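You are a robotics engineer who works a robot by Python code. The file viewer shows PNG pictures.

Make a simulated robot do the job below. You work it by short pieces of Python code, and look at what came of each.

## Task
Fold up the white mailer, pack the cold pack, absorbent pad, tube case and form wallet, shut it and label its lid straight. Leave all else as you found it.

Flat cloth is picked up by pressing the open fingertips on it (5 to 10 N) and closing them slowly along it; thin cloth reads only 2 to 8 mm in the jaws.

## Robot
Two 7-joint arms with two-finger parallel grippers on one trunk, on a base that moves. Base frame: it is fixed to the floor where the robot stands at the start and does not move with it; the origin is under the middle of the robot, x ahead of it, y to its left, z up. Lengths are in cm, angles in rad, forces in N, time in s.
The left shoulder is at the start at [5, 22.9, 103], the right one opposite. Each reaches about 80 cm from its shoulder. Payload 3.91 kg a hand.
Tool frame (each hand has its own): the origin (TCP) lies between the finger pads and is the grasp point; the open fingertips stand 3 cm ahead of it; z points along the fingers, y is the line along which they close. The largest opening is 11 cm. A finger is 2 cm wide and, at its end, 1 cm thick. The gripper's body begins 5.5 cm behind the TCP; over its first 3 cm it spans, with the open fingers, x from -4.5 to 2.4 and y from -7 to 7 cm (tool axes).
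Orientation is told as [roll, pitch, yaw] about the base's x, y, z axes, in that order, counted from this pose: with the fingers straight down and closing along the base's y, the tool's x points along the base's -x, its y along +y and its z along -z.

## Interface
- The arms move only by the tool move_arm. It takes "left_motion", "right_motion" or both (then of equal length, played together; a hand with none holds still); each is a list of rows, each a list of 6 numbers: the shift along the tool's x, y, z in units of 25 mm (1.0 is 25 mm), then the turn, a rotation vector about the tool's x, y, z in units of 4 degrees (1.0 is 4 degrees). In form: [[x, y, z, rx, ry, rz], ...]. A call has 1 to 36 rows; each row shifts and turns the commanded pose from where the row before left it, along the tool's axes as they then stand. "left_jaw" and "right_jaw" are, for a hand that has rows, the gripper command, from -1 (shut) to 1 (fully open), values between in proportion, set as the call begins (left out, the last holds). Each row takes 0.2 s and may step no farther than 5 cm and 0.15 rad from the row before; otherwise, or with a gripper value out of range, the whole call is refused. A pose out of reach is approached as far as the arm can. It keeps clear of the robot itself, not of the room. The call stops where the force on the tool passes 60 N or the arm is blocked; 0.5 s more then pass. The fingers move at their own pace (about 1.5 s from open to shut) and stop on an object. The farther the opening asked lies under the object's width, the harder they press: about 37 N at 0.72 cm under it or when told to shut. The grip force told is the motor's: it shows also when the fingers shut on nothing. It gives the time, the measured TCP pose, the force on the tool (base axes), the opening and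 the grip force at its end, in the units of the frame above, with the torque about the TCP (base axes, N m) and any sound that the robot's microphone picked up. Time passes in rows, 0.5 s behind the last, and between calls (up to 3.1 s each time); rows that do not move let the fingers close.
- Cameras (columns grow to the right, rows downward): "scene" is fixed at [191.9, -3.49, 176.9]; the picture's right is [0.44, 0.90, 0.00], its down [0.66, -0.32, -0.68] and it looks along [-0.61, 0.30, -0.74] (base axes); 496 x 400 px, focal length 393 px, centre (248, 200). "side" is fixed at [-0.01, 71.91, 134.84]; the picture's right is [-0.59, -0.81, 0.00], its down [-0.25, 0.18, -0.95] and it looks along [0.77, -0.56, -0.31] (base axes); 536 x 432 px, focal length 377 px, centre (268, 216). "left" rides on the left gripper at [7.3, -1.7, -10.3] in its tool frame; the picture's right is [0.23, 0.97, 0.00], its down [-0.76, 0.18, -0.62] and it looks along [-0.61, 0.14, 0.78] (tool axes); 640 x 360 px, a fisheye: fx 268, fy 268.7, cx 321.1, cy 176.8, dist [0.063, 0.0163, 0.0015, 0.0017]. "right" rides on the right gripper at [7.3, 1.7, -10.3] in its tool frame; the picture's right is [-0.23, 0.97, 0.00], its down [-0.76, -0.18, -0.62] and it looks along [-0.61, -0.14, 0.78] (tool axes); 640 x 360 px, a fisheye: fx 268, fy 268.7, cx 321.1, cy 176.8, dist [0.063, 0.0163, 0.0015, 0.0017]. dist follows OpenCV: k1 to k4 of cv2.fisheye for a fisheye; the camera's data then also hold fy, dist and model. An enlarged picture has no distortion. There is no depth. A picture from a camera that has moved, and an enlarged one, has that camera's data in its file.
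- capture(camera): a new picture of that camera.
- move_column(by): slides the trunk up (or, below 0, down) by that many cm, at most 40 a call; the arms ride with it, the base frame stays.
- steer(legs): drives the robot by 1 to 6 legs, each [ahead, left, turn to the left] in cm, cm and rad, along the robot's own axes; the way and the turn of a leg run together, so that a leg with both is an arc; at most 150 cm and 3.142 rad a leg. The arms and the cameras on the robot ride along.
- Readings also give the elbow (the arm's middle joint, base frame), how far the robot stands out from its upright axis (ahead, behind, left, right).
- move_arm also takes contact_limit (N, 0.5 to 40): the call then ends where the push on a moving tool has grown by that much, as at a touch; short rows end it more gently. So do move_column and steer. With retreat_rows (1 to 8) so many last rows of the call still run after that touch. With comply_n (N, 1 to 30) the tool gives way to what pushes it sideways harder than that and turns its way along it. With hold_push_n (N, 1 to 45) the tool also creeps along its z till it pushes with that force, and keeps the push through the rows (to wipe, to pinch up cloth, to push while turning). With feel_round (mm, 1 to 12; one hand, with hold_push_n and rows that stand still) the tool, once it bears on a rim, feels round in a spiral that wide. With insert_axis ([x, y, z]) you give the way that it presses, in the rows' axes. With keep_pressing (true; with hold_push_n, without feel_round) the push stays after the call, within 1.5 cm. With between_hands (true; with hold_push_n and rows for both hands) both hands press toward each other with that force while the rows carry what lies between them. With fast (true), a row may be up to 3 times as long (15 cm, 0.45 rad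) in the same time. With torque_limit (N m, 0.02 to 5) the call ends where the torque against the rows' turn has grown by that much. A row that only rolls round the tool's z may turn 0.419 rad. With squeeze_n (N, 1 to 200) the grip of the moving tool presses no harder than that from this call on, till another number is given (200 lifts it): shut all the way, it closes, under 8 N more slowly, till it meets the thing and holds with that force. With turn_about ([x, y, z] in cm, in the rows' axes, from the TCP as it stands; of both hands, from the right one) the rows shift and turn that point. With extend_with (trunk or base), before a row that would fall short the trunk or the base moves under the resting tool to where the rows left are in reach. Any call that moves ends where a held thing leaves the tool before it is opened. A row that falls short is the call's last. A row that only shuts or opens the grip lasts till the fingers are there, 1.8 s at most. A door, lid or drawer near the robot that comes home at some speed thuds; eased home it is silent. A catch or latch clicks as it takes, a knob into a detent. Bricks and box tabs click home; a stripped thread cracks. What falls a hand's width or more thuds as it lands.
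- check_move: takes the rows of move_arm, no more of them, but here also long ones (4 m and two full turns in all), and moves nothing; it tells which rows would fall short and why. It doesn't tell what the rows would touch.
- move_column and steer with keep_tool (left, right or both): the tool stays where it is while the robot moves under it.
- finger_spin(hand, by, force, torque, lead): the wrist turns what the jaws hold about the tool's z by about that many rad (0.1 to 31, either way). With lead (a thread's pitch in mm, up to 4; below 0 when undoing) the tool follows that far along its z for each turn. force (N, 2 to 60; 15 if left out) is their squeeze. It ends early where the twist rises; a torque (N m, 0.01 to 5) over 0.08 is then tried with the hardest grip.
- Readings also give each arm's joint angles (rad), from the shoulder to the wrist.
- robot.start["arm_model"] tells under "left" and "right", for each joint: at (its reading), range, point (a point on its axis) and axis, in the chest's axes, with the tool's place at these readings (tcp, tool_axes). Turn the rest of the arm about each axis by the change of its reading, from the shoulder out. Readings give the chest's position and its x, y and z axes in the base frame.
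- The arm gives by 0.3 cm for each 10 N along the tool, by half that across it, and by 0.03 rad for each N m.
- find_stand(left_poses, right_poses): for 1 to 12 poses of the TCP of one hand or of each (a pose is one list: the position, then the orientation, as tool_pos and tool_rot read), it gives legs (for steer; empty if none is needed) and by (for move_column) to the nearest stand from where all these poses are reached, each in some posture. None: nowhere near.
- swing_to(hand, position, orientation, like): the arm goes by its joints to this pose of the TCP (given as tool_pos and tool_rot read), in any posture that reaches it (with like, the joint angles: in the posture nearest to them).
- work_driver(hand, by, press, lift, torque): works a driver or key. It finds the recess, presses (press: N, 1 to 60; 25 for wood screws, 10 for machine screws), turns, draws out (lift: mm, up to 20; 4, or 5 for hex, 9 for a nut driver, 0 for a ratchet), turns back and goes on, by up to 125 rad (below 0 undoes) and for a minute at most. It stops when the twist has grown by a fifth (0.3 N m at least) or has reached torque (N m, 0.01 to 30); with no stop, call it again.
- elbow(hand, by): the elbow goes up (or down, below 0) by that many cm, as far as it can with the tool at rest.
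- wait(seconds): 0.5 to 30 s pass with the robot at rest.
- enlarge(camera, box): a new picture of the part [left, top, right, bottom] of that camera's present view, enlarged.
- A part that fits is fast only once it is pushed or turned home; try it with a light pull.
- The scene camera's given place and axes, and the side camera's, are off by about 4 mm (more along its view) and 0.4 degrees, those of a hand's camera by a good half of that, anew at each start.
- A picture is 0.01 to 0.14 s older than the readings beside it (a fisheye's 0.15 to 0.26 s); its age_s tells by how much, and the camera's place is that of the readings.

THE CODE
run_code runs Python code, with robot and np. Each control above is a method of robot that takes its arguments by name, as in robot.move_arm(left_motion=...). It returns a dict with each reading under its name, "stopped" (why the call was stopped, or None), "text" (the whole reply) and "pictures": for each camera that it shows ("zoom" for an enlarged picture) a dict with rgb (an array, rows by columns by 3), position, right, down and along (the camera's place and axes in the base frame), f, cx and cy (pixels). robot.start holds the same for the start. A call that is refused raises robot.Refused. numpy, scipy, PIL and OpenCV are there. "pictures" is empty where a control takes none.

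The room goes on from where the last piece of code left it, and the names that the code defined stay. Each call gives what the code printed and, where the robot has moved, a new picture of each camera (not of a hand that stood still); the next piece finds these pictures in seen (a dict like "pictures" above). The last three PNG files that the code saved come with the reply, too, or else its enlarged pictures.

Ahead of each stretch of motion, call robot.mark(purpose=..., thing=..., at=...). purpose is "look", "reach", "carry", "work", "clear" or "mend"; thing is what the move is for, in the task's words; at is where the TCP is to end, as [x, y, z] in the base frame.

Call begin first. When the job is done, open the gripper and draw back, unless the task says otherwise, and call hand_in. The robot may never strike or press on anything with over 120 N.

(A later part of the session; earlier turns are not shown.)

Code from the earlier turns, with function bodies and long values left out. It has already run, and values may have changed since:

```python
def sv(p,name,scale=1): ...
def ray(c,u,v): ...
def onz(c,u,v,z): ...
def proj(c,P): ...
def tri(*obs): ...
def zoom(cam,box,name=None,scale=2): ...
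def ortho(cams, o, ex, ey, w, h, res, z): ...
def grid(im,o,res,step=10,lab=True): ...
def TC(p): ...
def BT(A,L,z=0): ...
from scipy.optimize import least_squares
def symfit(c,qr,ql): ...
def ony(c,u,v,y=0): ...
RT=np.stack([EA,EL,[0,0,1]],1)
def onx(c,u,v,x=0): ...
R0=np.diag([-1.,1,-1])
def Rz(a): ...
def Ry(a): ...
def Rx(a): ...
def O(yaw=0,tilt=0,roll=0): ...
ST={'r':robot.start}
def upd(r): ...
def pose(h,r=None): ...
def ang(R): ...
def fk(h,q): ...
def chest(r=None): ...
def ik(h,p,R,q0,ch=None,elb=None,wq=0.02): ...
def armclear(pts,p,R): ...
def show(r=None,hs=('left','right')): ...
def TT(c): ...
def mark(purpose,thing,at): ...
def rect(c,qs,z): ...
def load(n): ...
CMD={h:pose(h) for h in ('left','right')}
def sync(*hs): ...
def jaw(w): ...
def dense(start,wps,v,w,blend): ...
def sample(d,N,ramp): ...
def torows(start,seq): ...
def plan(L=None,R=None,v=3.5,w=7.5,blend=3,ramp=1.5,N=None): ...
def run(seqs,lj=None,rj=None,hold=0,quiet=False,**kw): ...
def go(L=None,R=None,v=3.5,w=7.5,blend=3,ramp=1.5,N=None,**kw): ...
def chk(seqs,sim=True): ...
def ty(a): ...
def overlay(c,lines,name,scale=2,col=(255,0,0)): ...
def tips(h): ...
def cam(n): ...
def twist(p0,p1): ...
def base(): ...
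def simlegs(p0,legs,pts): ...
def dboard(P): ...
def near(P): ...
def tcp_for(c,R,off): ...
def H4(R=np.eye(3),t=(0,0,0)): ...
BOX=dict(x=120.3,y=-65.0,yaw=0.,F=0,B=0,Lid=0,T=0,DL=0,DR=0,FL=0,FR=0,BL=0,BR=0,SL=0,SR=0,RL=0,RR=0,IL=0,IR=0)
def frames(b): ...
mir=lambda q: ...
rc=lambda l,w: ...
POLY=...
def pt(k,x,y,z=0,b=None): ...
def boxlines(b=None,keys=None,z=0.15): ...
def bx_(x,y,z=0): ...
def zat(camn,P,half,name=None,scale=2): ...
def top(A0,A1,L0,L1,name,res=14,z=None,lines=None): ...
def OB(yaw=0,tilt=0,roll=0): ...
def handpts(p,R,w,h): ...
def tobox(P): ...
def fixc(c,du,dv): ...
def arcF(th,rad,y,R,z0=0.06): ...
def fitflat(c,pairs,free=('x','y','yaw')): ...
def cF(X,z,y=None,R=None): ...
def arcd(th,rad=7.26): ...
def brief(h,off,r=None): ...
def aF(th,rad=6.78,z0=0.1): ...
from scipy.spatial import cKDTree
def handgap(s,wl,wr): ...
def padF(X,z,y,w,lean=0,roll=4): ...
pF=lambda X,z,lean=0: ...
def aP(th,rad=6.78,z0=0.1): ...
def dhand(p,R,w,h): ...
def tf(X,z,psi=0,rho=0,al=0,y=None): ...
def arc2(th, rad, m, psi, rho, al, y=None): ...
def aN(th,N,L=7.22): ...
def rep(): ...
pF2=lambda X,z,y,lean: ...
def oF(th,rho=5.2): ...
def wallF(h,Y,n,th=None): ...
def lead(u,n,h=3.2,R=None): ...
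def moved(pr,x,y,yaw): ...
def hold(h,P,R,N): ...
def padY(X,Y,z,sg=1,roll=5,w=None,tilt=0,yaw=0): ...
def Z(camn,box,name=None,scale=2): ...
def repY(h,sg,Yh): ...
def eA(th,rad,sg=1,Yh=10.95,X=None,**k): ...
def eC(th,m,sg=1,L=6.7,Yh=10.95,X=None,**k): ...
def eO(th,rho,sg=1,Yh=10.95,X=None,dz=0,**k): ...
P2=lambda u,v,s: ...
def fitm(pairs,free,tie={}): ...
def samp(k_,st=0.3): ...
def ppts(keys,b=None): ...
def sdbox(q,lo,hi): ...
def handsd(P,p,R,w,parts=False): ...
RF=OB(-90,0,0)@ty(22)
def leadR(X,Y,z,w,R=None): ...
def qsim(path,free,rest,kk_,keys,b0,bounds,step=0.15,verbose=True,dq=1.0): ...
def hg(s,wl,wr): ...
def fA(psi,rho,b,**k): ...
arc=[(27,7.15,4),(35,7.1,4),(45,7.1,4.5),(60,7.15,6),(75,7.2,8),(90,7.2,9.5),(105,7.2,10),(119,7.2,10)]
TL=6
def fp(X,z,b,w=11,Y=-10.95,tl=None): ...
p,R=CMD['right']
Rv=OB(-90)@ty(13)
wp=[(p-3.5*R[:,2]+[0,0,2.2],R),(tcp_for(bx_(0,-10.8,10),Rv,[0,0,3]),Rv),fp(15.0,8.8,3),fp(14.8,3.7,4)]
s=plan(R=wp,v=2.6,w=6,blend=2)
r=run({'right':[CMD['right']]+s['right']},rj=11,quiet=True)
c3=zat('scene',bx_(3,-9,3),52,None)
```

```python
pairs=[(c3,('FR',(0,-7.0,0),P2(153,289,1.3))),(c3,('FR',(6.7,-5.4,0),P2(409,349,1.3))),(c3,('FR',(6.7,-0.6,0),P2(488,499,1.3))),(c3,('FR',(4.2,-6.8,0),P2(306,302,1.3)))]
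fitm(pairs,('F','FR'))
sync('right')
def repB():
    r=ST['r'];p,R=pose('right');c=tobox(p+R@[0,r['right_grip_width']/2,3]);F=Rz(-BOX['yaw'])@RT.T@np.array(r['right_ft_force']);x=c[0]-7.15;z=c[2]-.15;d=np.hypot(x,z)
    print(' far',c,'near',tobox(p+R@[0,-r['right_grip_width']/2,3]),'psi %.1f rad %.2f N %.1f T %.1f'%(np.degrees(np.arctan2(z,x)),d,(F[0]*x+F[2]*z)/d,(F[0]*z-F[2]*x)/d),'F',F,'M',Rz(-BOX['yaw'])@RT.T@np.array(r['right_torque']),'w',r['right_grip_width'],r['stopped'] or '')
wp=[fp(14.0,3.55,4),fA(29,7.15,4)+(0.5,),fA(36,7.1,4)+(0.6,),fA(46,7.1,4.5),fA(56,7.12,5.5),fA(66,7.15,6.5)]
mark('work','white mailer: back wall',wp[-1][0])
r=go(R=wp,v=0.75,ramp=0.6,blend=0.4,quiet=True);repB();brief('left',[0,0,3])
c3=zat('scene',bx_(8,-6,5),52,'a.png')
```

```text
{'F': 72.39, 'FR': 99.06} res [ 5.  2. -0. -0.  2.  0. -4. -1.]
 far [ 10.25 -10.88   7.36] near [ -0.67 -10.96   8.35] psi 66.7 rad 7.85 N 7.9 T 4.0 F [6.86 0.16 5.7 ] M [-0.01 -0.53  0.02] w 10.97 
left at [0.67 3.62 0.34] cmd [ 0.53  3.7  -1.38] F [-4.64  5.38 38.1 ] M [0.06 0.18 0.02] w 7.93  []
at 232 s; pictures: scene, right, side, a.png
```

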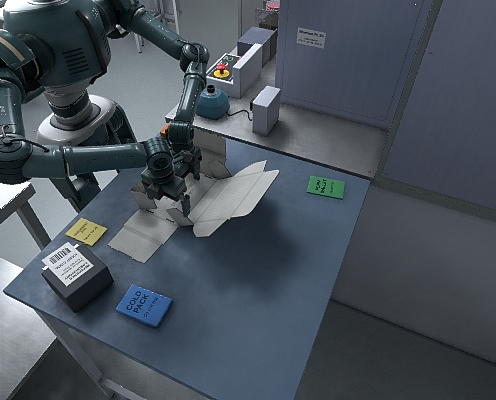

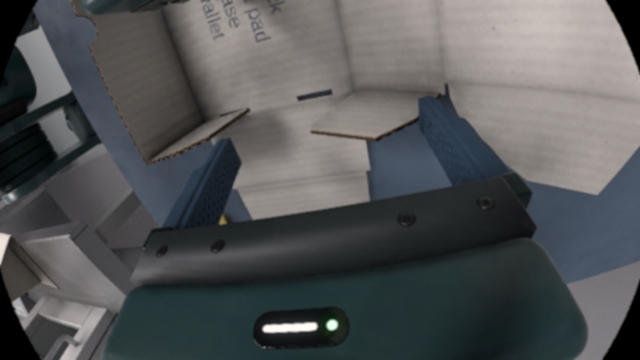

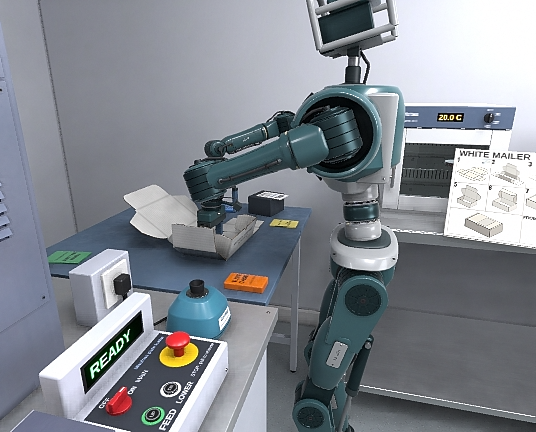

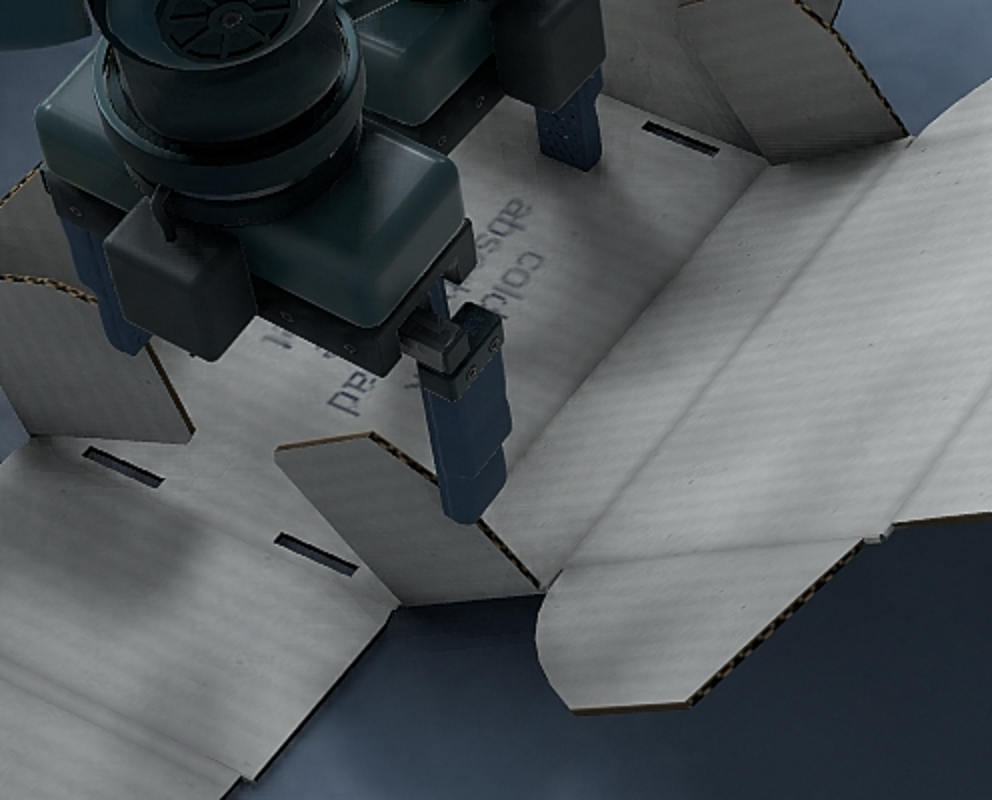

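```python
BOX['B']=38
pairs=[(c3,('SR',(7.3,7.3,.15),(254,777))),(c3,('BR',(0,7.0,0),(541,588))),(c3,('BR',(6.7,5.4,0),(372,434))),(c3,('BR',(6.7,0.6,0),(279,448))),(c3,('BR',(0,0.2,-.15),(399,606))),(c3,('BL',(0,-0.2,0.15),(768,165))),(c3,('BL',(0,-7.0,0),(909,137)))]
fitm(pairs,('x','y','yaw','B','BR'))
overlay(c3,boxlines(keys=['floor','SR','B','BR','BL','FR','DR','Lid'],z=0)+tips('right'),'a.png',scale=1.4)
repB()
f=np.linalg.inv(frames(BOX)['BR']);p,R=pose('right');print('pad in ear frame',(f@np.r_[p+R@[0,5.5,3],1])[:3])
```

```text
{'x': 90.69, 'y': -54.44, 'yaw': -3.33, 'B': 34.62, 'BR': 86.8} res [ 1. -1.  1.  0.  0. -0. -2. -1.  2. -2. -0.  3. -2.  1.]
 far [ 10.34 -10.94   7.36] near [ -0.59 -10.96   8.35] psi 66.1 rad 7.88 N 8.0 T 4.0 F [6.86 0.11 5.7 ] M [-0.01 -0.53  0.02] w 10.97 
pad in ear frame [4.11 6.73 0.24]
at 232 s; pictures: a.png
```

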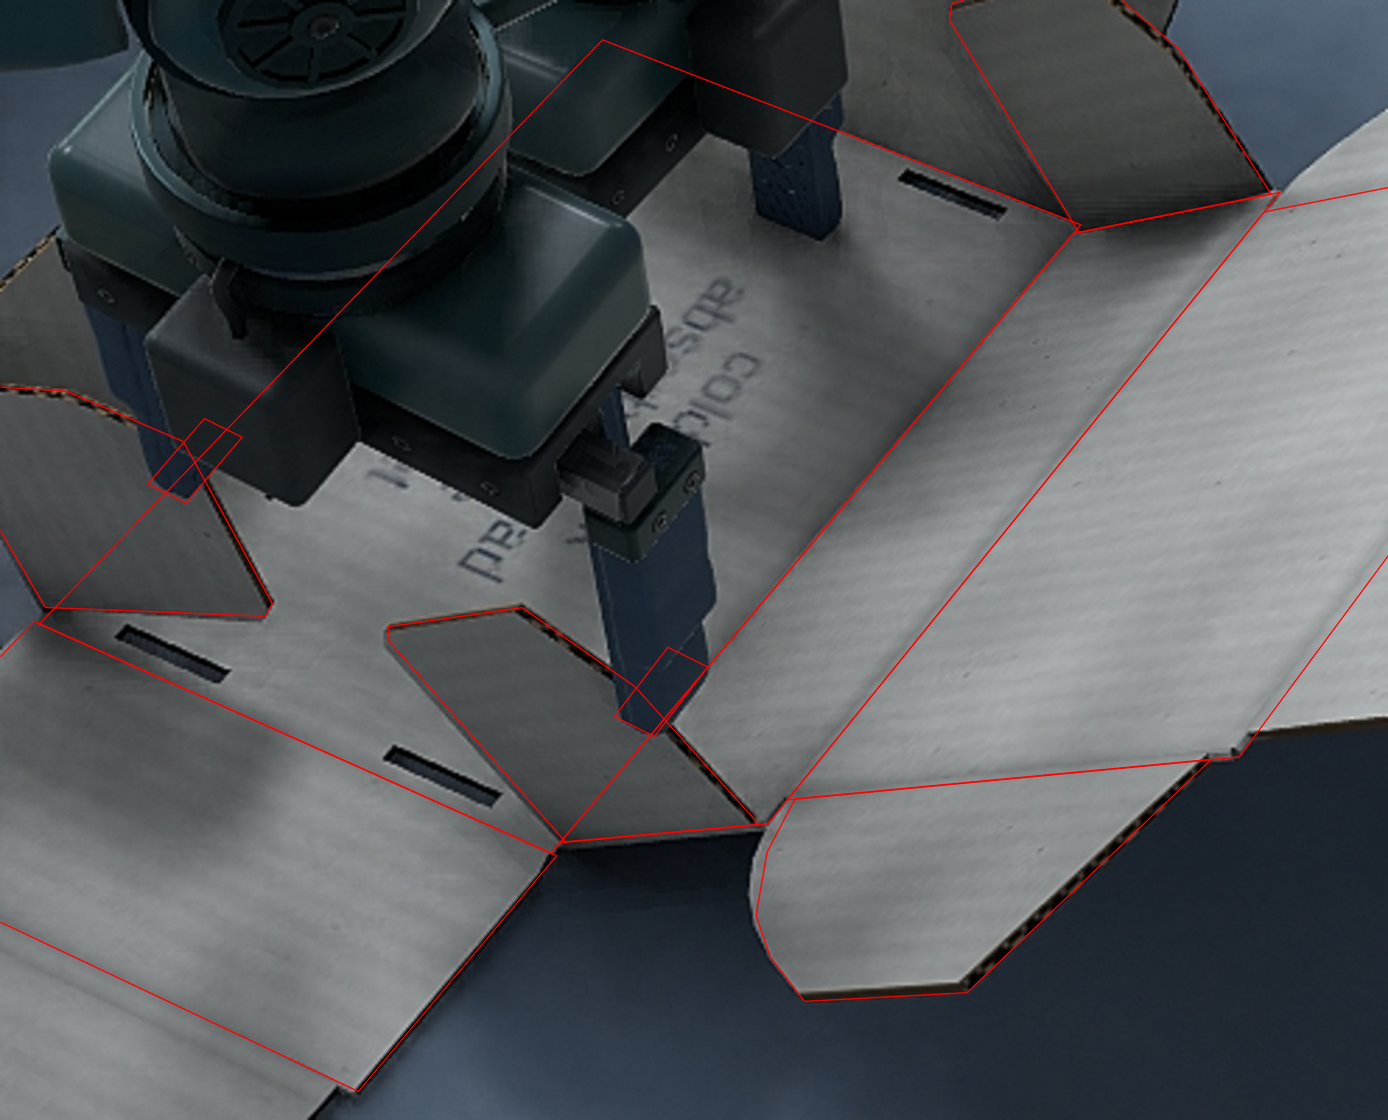

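```python
def fp(X,z,b,w=11,Y=-10.95,tl=None,yw=0): R=Rz(BOX['yaw']+yw)@Rx(TL if tl is None else tl)@O(-90,0,-b);return (tcp_for(bx_(X,Y,z),R,[0,w/2,3]),R)
wp=[fA(78,7.15,6.5,yw=-1),fA(90,7.15,6.5,yw=-2),fA(100,7.15,6.5,yw=-3),fA(106,7.15,5.5,yw=-3),fp(5.1,6.7,0,yw=-3)+(0.4,)]
s=plan(R=wp,v=0.75,w=2.5,ramp=0.6,blend=0.3);print(hg(s,8,11))
mark('work','white mailer: back and front walls',wp[-1][0])
r=run(s,quiet=True);repB();brief('left',[0,0,3])
c3=zat('scene',bx_(0,-10,7),48,'a.png');sv(cam('right'),'b.png',1.6)
```

```text
[3.9 3.4 3.  2.7 2.2 1.9 1.7 1.4 1.3 1.1]
 far [  5.34 -10.66   7.86] near [ -5.61 -10.09   7.73] psi 103.2 rad 7.92 N 20.2 T 8.4 F [ 3.57 -0.35 21.6 ] M [ 0.01  0.04 -0.06] w 10.96 
left at [0.85 3.62 0.34] cmd [ 0.71  3.69 -1.38] F [-1.65  5.75 36.6 ] M [0.08 0.18 0.04] w 7.93  []
at 234 s; pictures: scene, right, side, a.png, b.png
```

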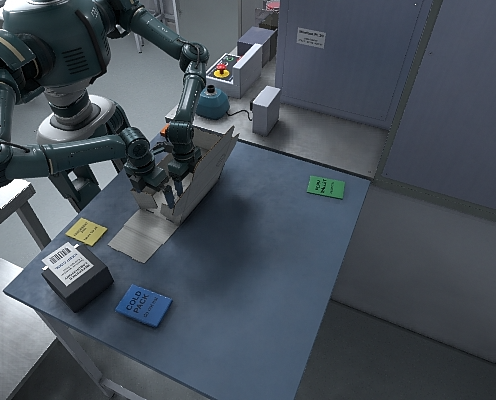

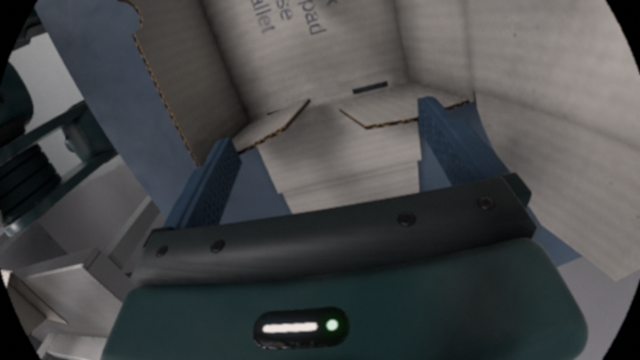

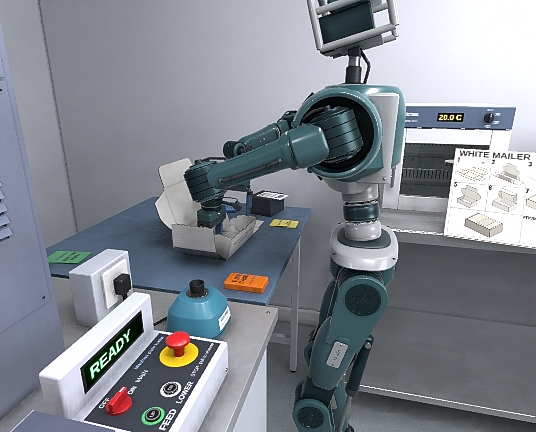

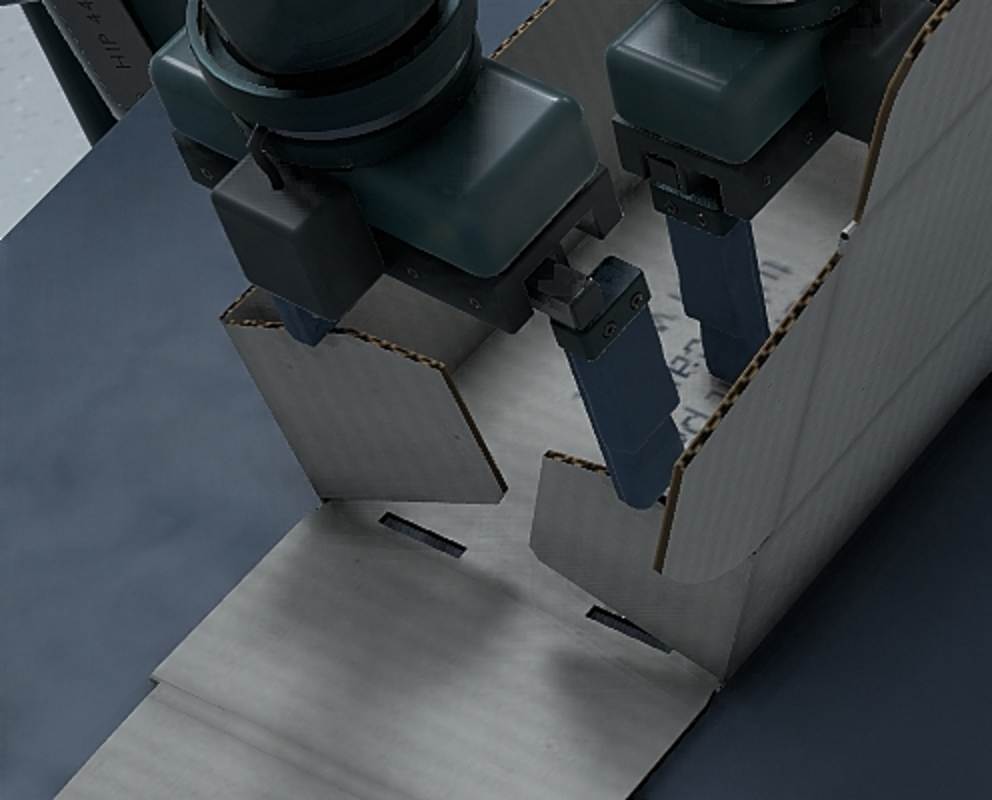

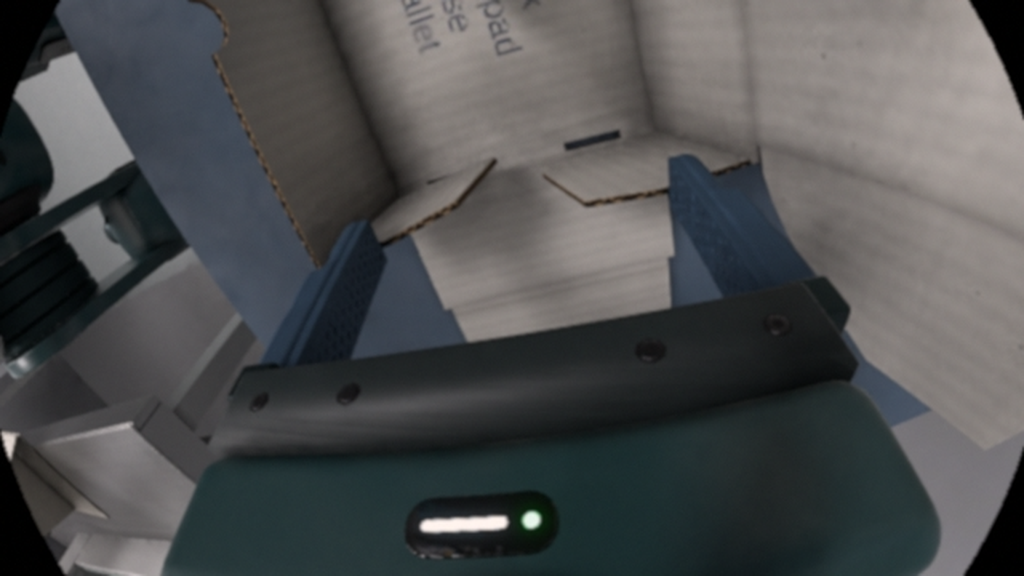

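```python
p,R=CMD['right'];B_=Rz(BOX['yaw'])
seq=[(p+B_@[0,-0.2,-0.3],R),(p+B_@[0,-0.35,-0.6],R),(p+B_@[0,-0.4,-0.8],R)]
mark('work','white mailer: back and front walls',seq[-1][0])
r=run({'right':seq},rj=6.2,hold=1,quiet=True);repB();brief('left',[0,0,3])
c3=zat('scene',bx_(0,-10,7),48,None);sv(cam('right'),'b.png',1.6)
overlay(c3,boxlines(dict(BOX,F=90,B=90,FR=93,BR=90),keys=['SR','B','BR','FR','DR','F'],z=0),'a.png',scale=1.2)
c=zat('side',bx_(0,8,8),60,'c.png')
```

```text
far [  2.83 -10.94   6.95] near [ -3.31 -10.58   6.92] psi 122.4 rad 8.06 N 12.9 T 13.8 F [ 4.7   3.27 18.3 ] M [ 0.11  0.31 -0.11] w 6.15 
left at [0.85 3.62 0.34] cmd [ 0.71  3.69 -1.38] F [-3.17  3.64 38.  ] M [0.1  0.16 0.02] w 7.93  []
at 235 s; pictures: scene, right, side, b.png, a.png, c.png
```

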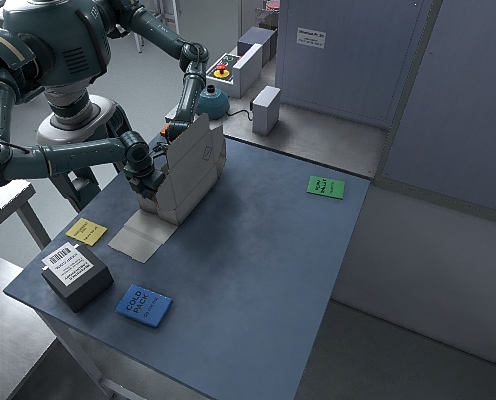

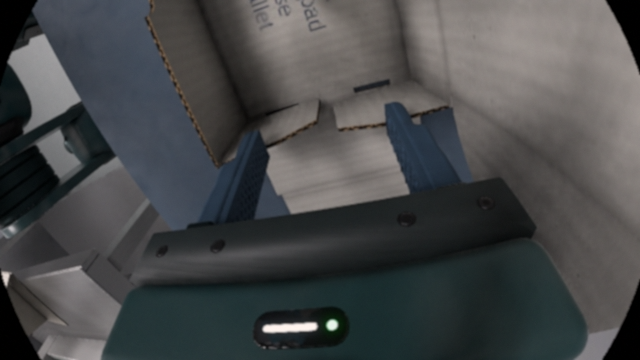

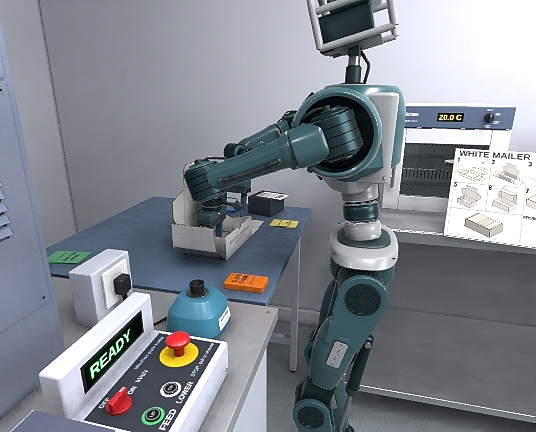

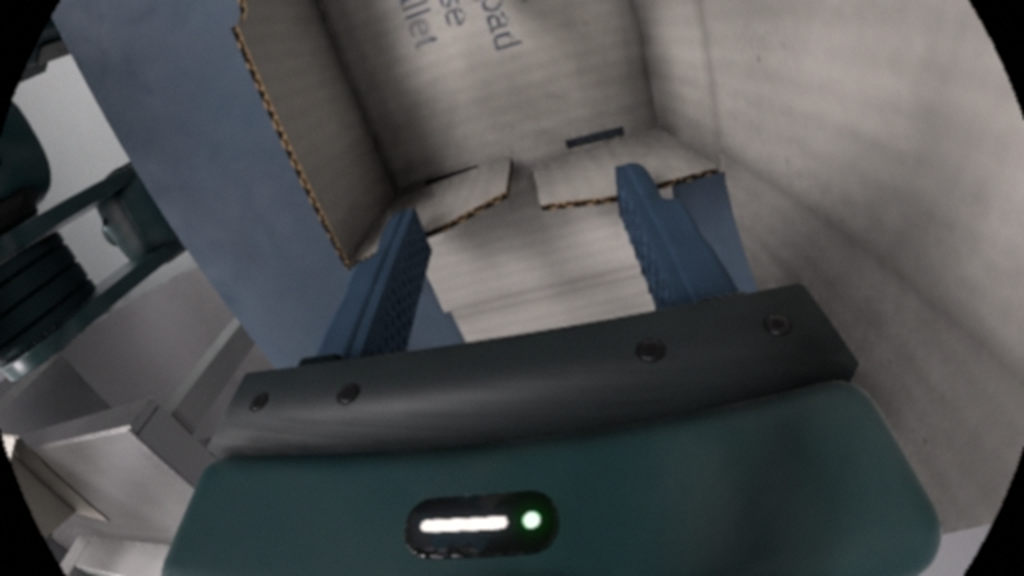

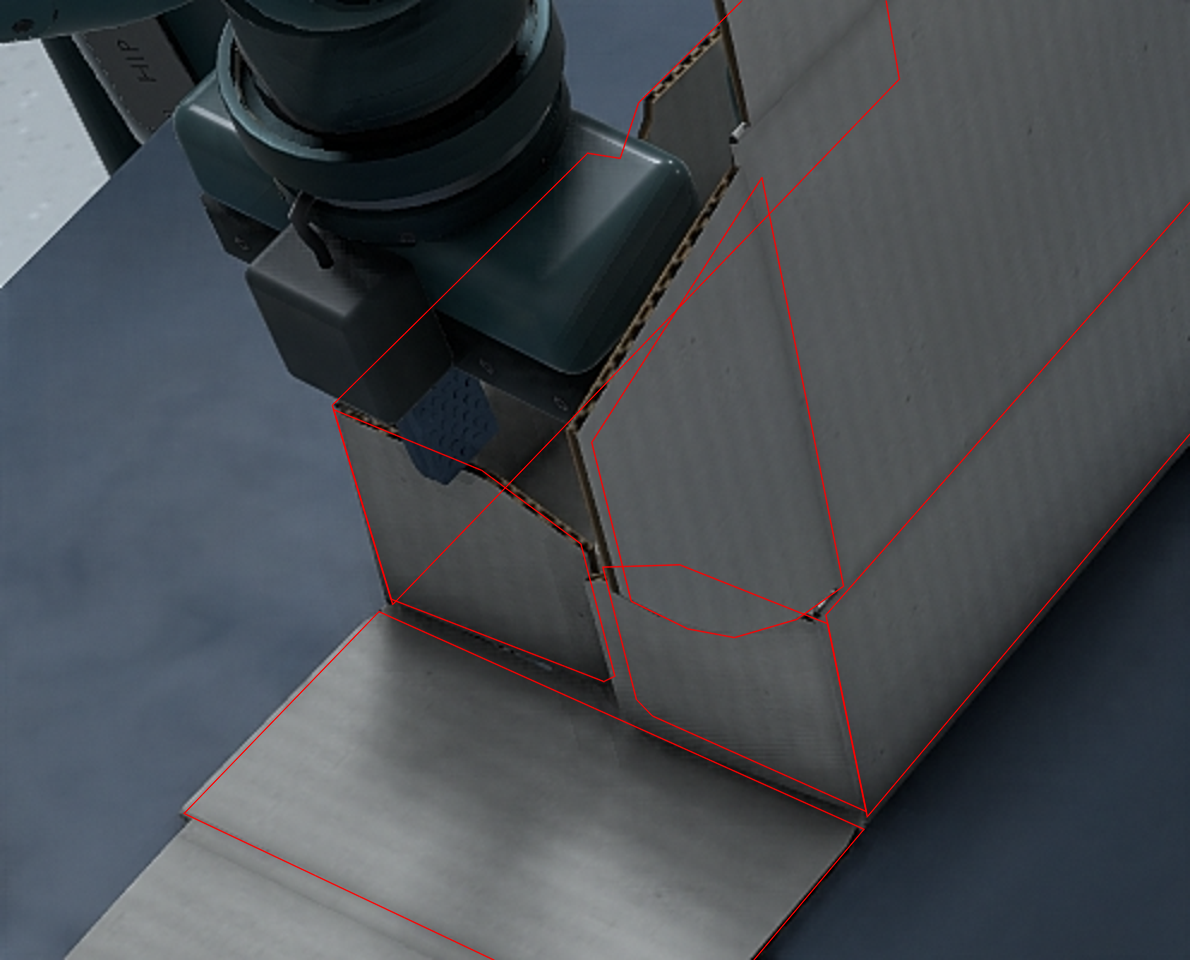

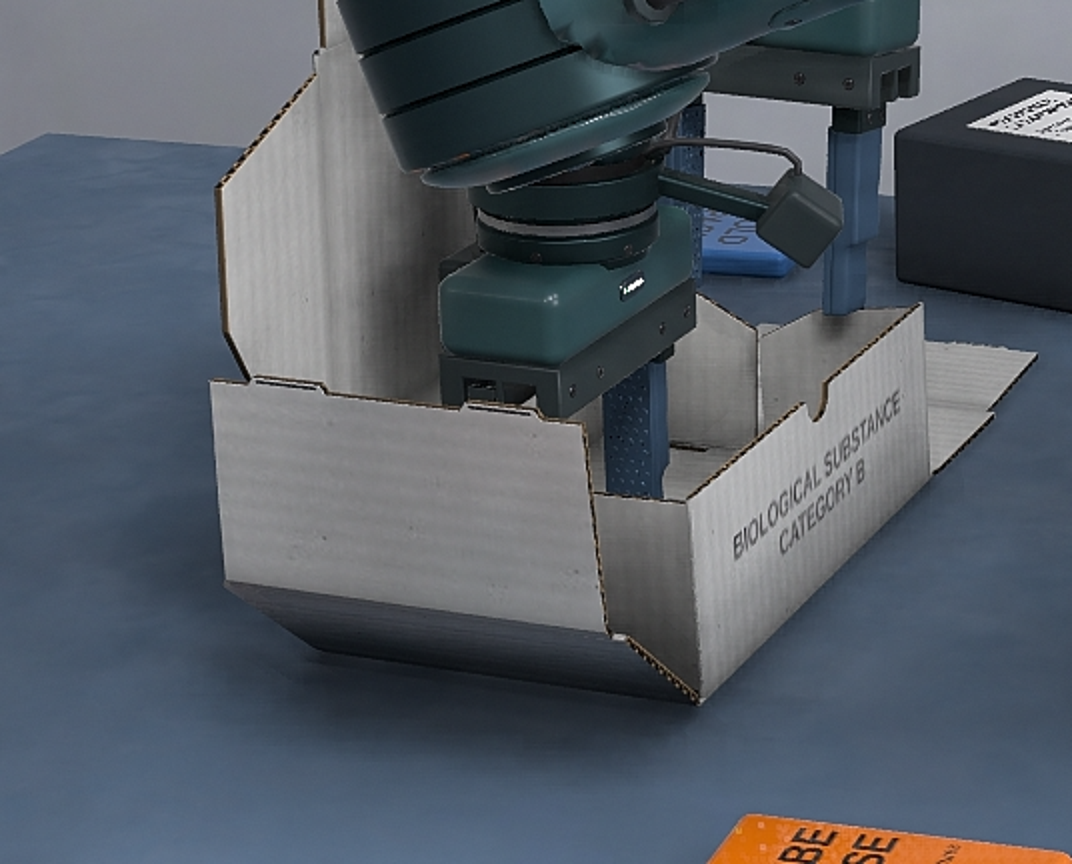

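```python
BOX.update(F=90,B=91,FR=95,BR=89)
def fitoff(c,pairs,free):
    def f(v):
        b=dict(BOX);b.update(zip(free,v[2:]));fr=frames(b)
        return np.concatenate([proj(c,(fr[k]@np.r_[q,1.])[:3])[0]+v[:2]-np.array(uv) for (k,q,uv) in pairs])
    s=least_squares(f,[0,0]+[BOX[k] for k in free]);BOX.update({k:float(x) for k,x in zip(free,s.x[2:])});print(s.x[:2].round(1),{k:round(BOX[k],2) for k in free},'res',s.fun.round(0));return s.x[:2]
print(POLY['F'])
off=fitoff(c,[('F',(0,-10.95,-.15),(701,702)),('F',(7.15,-10.95,-.15),(690,500)),('F',(7.15,10.95,-.15),(922,303)),('SL',(7.3,7.3,0),(627,638)),('IL',(7,6.55,-.15),(582,423)),('IL',(7,-6.55,-.15),(210,380)),('IL',(0,-6.85,-.15),(225,582)),('IL',(0,6.85,-.15),(606,633))],('SL','IL'))
c_=dict(c);c_['cx']=c['cx']+off[0];c_['cy']=c['cy']+off[1]
overlay(c_,boxlines(keys=['SL','IL','F','FL','DL'],z=0),'a.png',scale=1.2)
overlay(cam('left'),boxlines(keys=['floor','SL','IL','F','FL','BL'],z=0.15),'b.png',scale=2)
print(tobox(pt('IL',0,0)),tobox(pt('IL',7.3,0)))
```

```text
[(0, -10.95), (7.15, -10.95), (7.15, -1.05), (6.1, 0), (7.15, 1.05), (7.15, 10.95), (0, 10.95)]
[-3.3  8.9] {'SL': 40.28, 'IL': 48.83} res [ 1. -5.  5.  2. -1.  5. -4. -2. -1.  2.  4.  3.  0. -3. -5. -3.]
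[-0.   17.37  5.3 ] [-0.   17.49 12.59]
at 235 s; pictures: a.png, b.png
```

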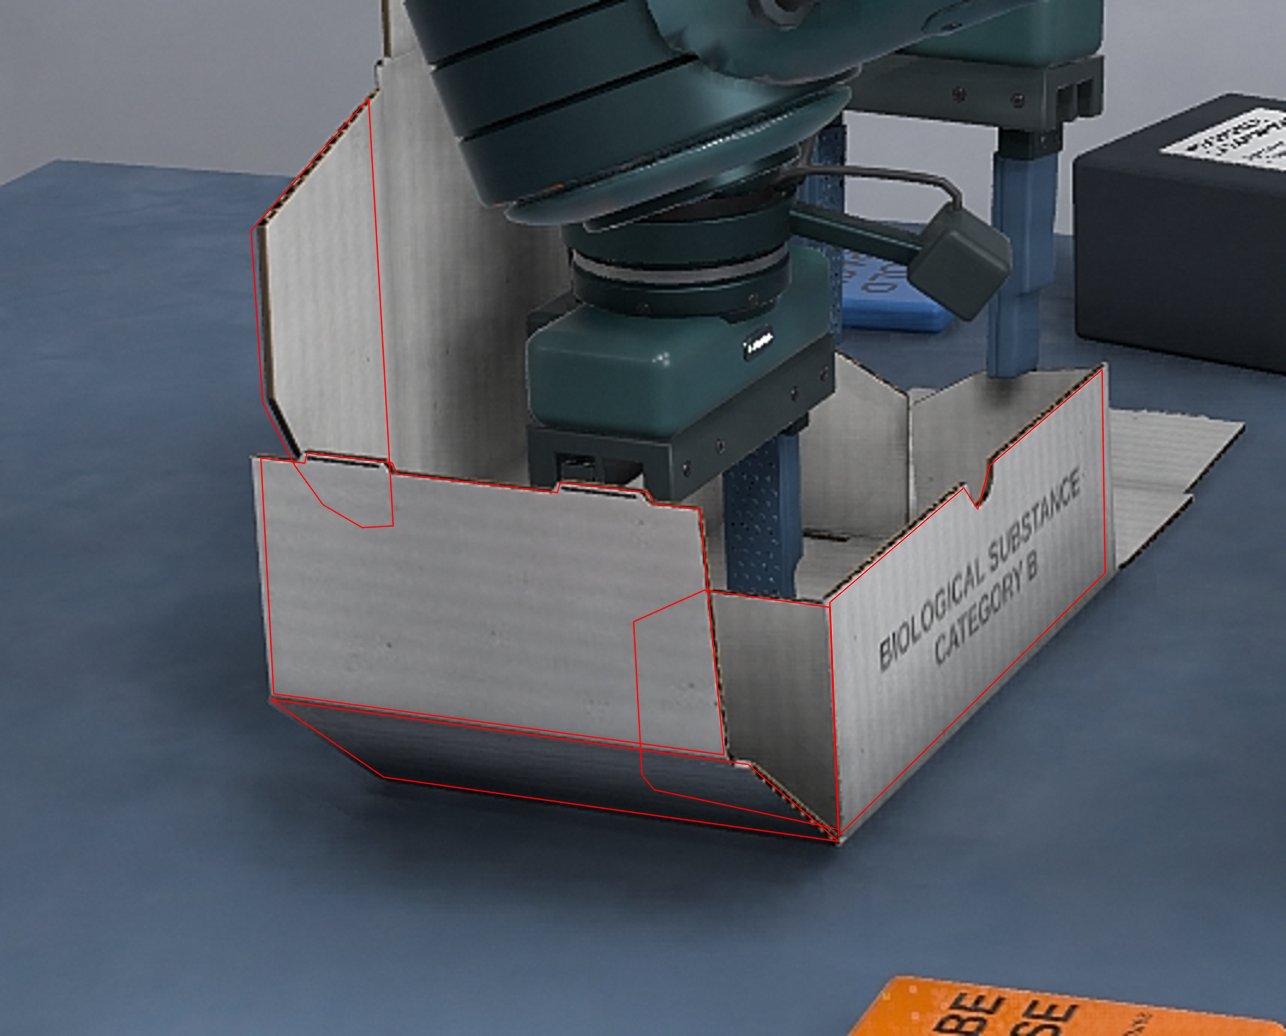

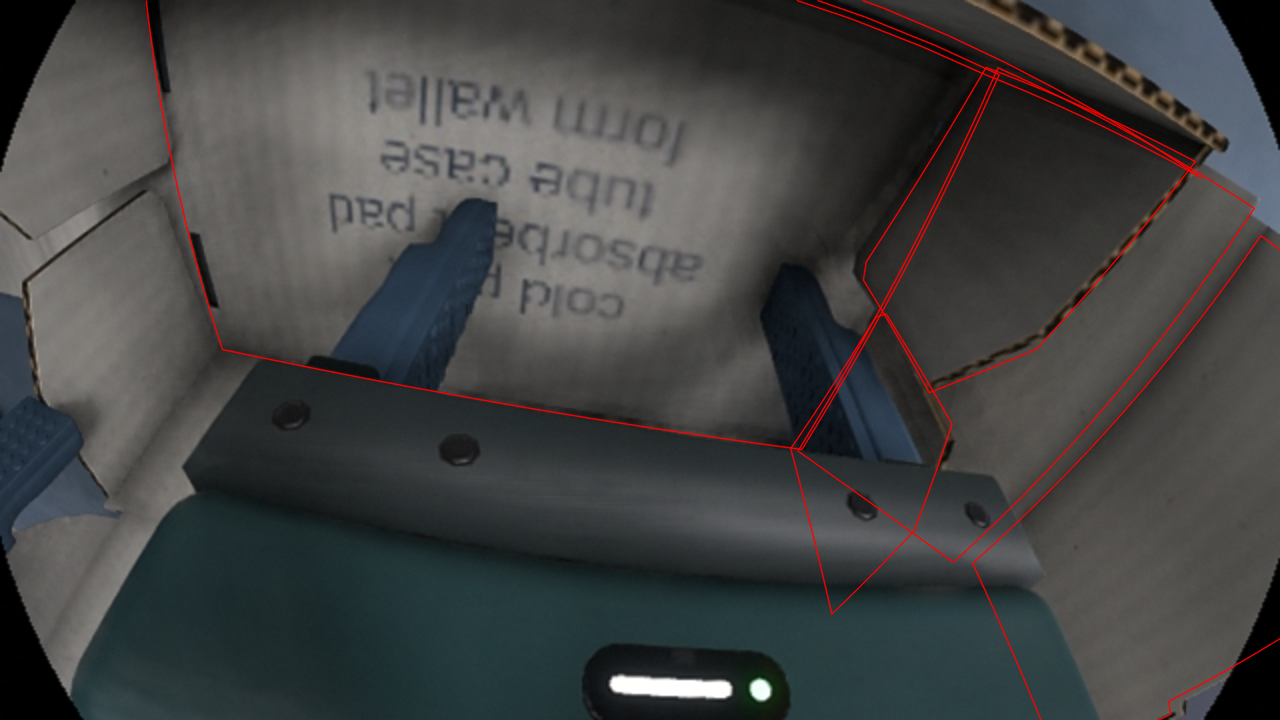

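```python
pL,RL_=CMD['left'];pR,RR_=CMD['right'];B_=Rz(BOX['yaw'])
sL=[(pL+[0,0,z],RL_) for z in (0.9,2.2,4.0)]
sR=[(pR+B_@[0.3*f,0.12*f,-0.15*f],RR_) for f in (0.5,1,1)]
mark('clear','white mailer floor',sL[-1][0])
r=run({'left':sL,'right':sR},quiet=True);sync('left');brief('left',[0,0,3]);repB();print(ang(pose('left')[1]))
def hK(Y,z,rho,w,which='K',X=0.0):
    "left/right roll poses: K = back edge of the lead finger, Lp = its pad edge, Tp = trailing pad edge"
    R=Rz(BOX['yaw'])@Rx(-SG*rho)@R0;o={'K':-(w/2+1),'Lp':-w/2,'Tp':w/2,'C':0}[which]
    return (tcp_for(bx_(X,SG*Y,z),R,[0,SG*o,3]),R)
SG=1
def wing(base,rel,d):
    a=np.radians(base);b=np.radians(base+rel);return 11.3+7.96*np.cos(a)+d*np.cos(b)+0.15*np.sin(b),0.15+7.96*np.sin(a)+d*np.sin(b)-0.15*np.cos(b)
w1=6.5
app=[hK(5.5,9,0,w1,'C',X=0.7),hK(9.5,14.2,6,w1,'C',X=0.3),hK(17.5,14.6,18,w1),hK(19.6,12.5,20,w1),hK(19.0,10.0,20,w1)]
st1=[hK(*wing(b_,r_,d_),rho,w1) for b_,r_,d_,rho in ((42,46,4.6,20),(55,53,4.65,20),(70,62,4.75,21),(82,71,4.85,22),(90,80,5.0,22),(90,86,5.05,22))]
s=plan(L=app,v=2.6,w=6,blend=1.5);chk(s);print(hg(s,w1,6.2))
print([round(float(handsd(ppts(['F','FL','BL','SL','IL','DL','Lid']),p,R,w1).min()),1) for p,R in s['left']])
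print(hg({'left':st1},w1,6.2),[tobox(p+R@[0,w1/2,3]).round(1) for p,R in st1])
```

```text
left at [0.81 4.07 2.49] cmd [0.81 4.07 2.49] F [ 0.   0.  -0.5] M [-0.02  0.   -0.03] w 7.96  []
 far [  2.92 -10.93   7.01] near [ -3.28 -10.58   7.04] psi 121.7 rad 8.06 N 25.8 T 5.8 F [-8.56 -1.97 25.  ] M [-0.05  0.26 -0.07] w 6.21 
[-3.86  0.06  0.29]
14 rows: every row is in reach
  left q [ 1.16  0.8  -1.4   1.76 -1.63  1.25 -2.33] err 0.00 elb [ 72.7   -1.47 117.78] minclr [93.5 94.2 94.5 95.5]
[ 1.9  2.6  1.9  3.2  5.   6.9  9.6 12.3 15.  17.8 20.4 22.6 23.1 23.1]
[1.2, 1.0, 1.6, 1.7, 1.8, 2.3, 1.8, 0.9, 2.3, 2.7, 1.9, 1.7, 1.7, 1.6]
[21.6 18.5 15.1 12.7 11.5 11.6] [array([ 0. , 24.6,  7.5]), array([-0. , 21.6,  8.6]), array([ 0. , 18. ,  8.6]), array([ 0. , 15.1,  7.6]), array([-0. , 13.4,  6.3]), array([ 0. , 13.2,  5.8])]
at 237 s; pictures: scene, left, side
```

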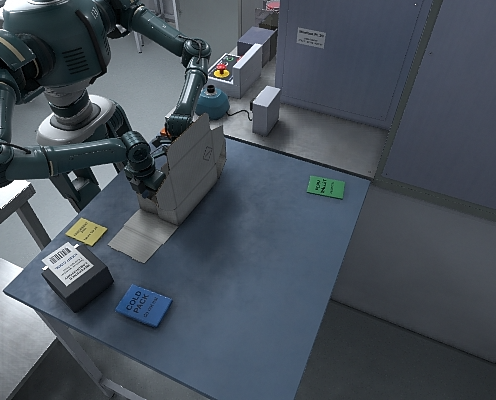

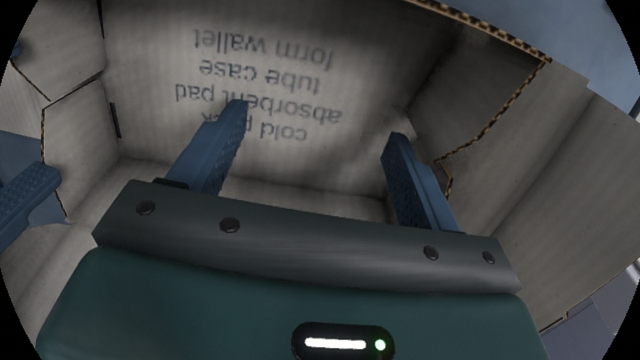

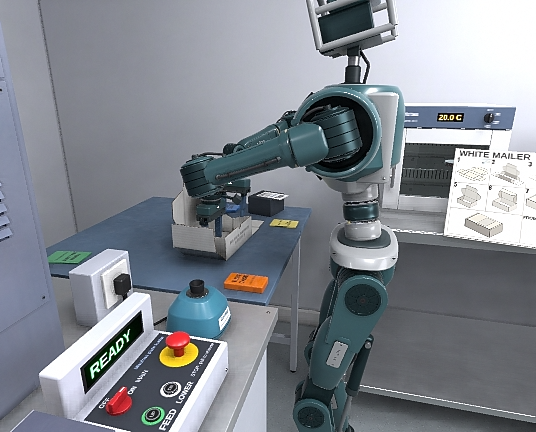

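```python
app=[hK(5.5,9,0,w1,'C',X=0.7),hK(9.0,14.9,4,w1,'C',X=0.3),hK(17.5,15.0,16,w1),hK(19.6,12.5,20,w1),hK(19.0,10.0,20,w1)]
s=plan(L=app,v=2.6,w=6,blend=1.5)
print([round(float(handsd(ppts(['F','FL','BL','SL','IL','DL','Lid']),p,R,w1).min()),1) for p,R in s['left']])
pR,RR_=CMD['right'];s['right']=[(pR+B_@[-0.13,0,0],RR_)]*len(s['left'])
mark('reach','white mailer: left side wall',s['left'][-1][0])
r=run(s,lj=w1,quiet=True);brief('left',[0,-w1/2-1,3]);repB()
if np.linalg.norm(r['left_ft_force'])<2.5:
    mark('work','white mailer: left side wall',st1[-1][0])
    r=go(L=st1,v=1.0,ramp=1,blend=1.0,quiet=True);brief('left',[0,-w1/2-1,3]);repB()
c=zat('side',bx_(0,9,7),55,'c.png');sv(cam('left'),'a.png',1.5);sv(cam('right'),'b.png',1.5)
```

```text
[1.3, 1.0, 1.6, 1.7, 1.8, 2.8, 2.4, 1.6, 2.6, 3.0, 2.3, 1.7, 1.7, 1.6]
left at [ 0.06 18.61  9.82] cmd [ 0. 19. 10.] F [ 0.1 -0.2  0.3] M [ 0.03 -0.01 -0.03] w 6.45  []
 far [  2.93 -10.92   7.01] near [ -3.28 -10.58   7.05] psi 121.6 rad 8.06 N 25.4 T 7.3 F [-7.11 -0.8  25.4 ] M [-0.04  0.32 -0.03] w 6.21 
left at [0.07 5.97 8.44] cmd [0.   6.27 8.61] F [0.5  0.01 1.3 ] M [-0.07 -0.01  0.04] w 6.45  []
 far [  2.95 -10.91   7.01] near [ -3.23 -10.59   7.04] psi 121.5 rad 8.05 N 25.8 T 7.1 F [-7.4 -1.2 25.7] M [-0.03  0.28 -0.03] w 6.19
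at 244 s; pictures: scene, left, side, c.png, a.png, b.png
```

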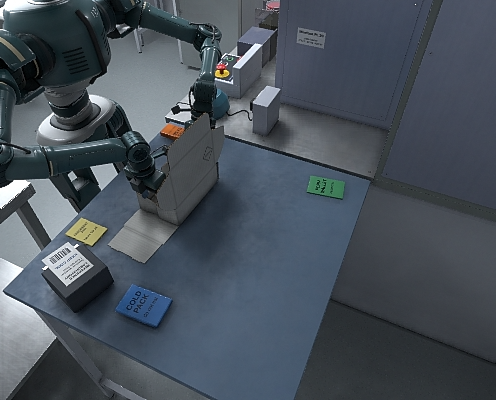

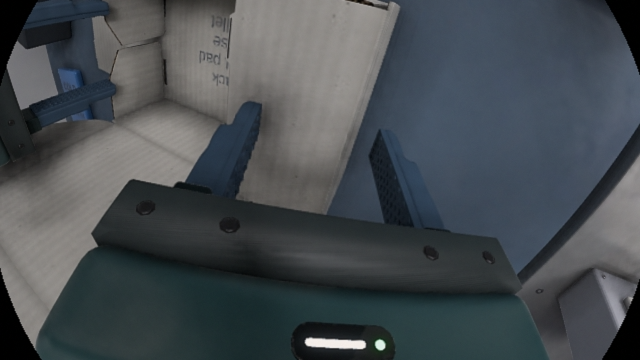

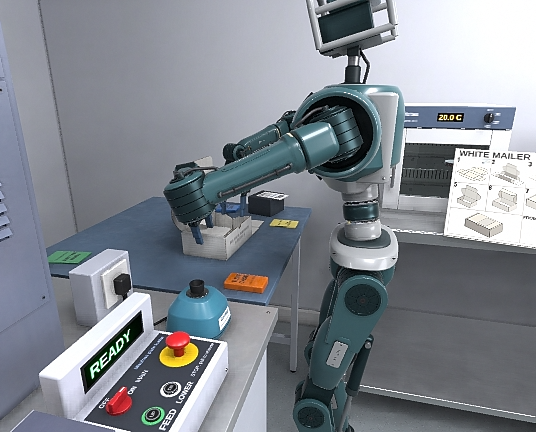

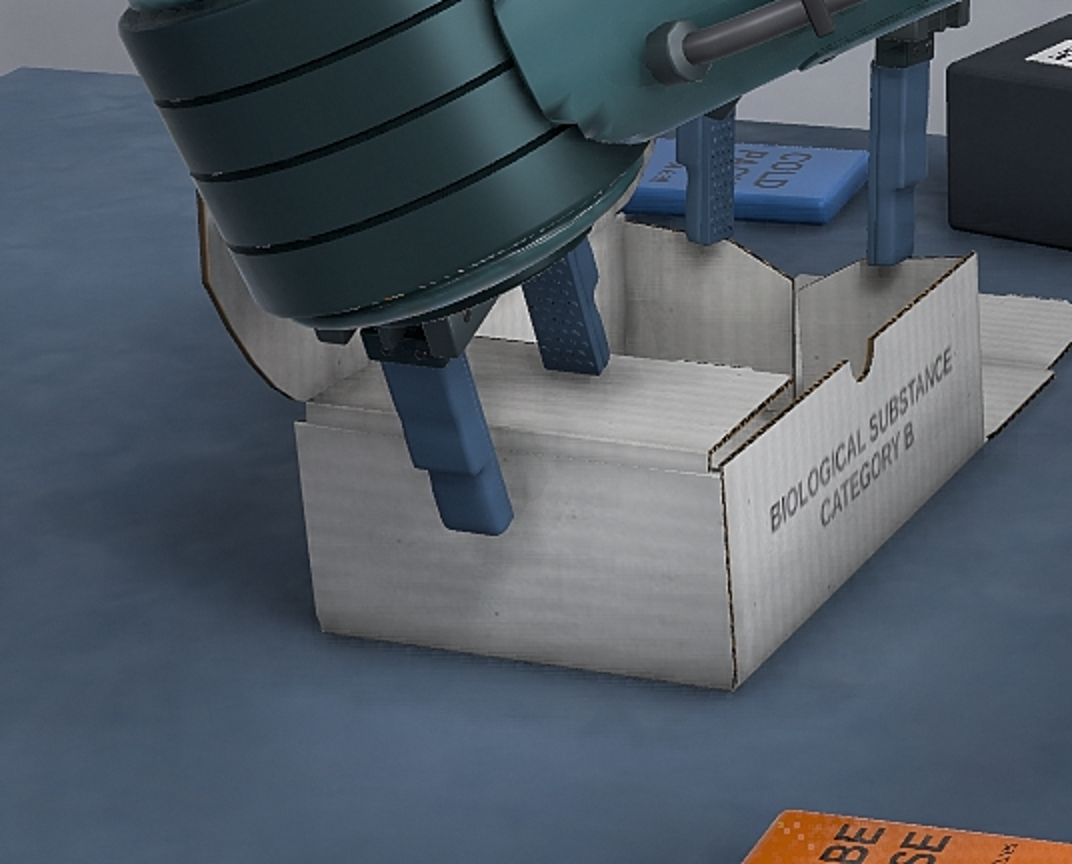

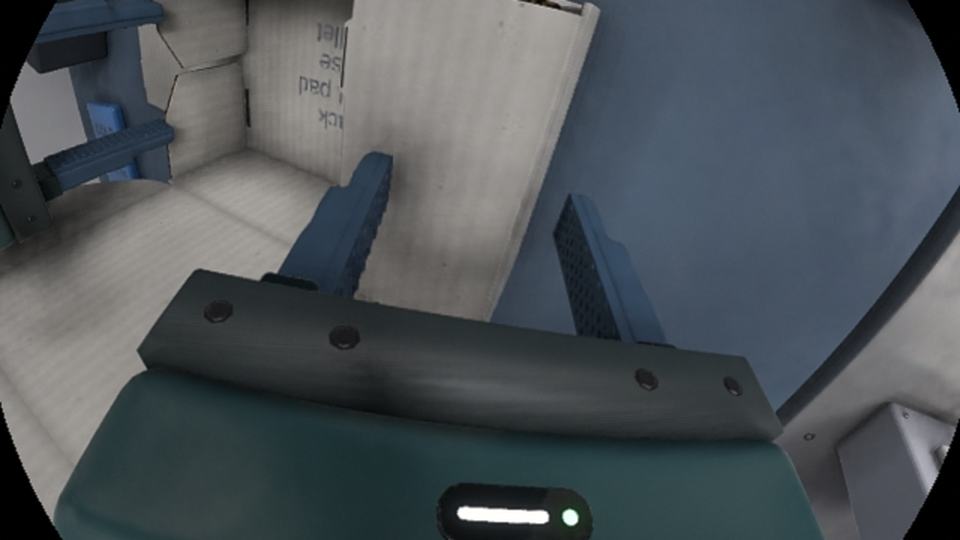

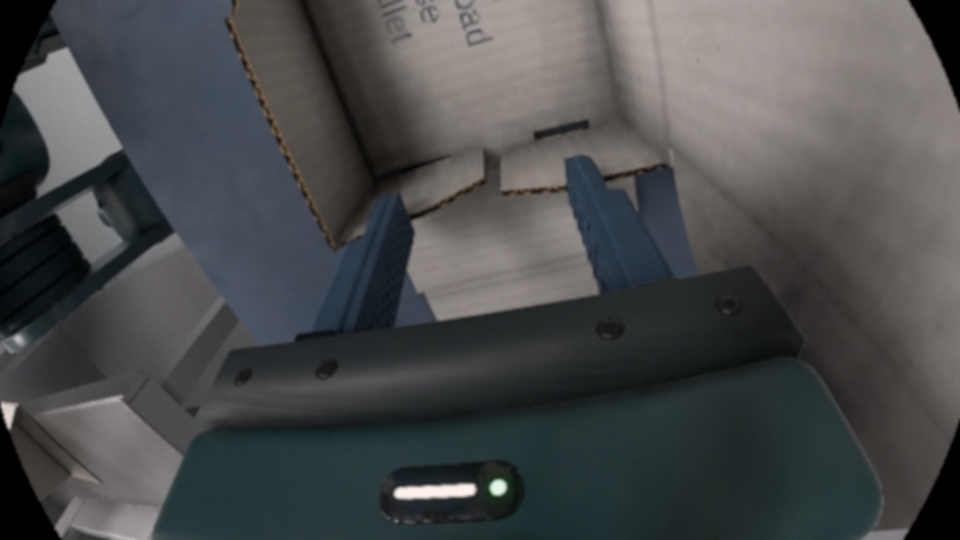

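```python
sync('left')
w2=4.4
st2=[hK(11.75,5.9,21,w2,'Tp'),hK(11.65,5.2,13,w2,'Tp'),hK(11.65,4.5,5,w2,'Tp'),hK(11.7,4.1,0,w2,'Tp')]
print([tobox(p+R@[0,-w2/2,3]).round(1) for p,R in st2],hg({'left':st2},w2,6.2))
mark('work','white mailer: left inner wall',st2[-1][0])
r=go(L=st2,v=0.6,w=3.5,ramp=0.8,blend=0.5,lj=w2,quiet=True);brief('left',[0,w2/2,3]);repB()
c=zat('side',bx_(0,9,7),55,'c.png');sv(cam('left'),'a.png',1.5)
```

```text
[array([0. , 7.6, 7.5]), array([-0. ,  7.4,  6.2]), array([-0. ,  7.3,  4.9]), array([-0. ,  7.3,  4.1])] [11.1  9.5  8.   7.3]
left at [ 0.08 11.58  4.27] cmd [-0.  11.7  4.1] F [-0.61 -0.67  2.7 ] M [-0.04  0.03  0.  ] w 4.4  []
 far [  2.97 -10.91   7.03] near [ -3.3  -10.59   7.07] psi 121.3 rad 8.05 N 24.7 T 7.0 F [-6.85 -0.61 24.8 ] M [-0.04  0.32  0.01] w 6.28
at 246 s; pictures: scene, left, side, c.png, a.png
```

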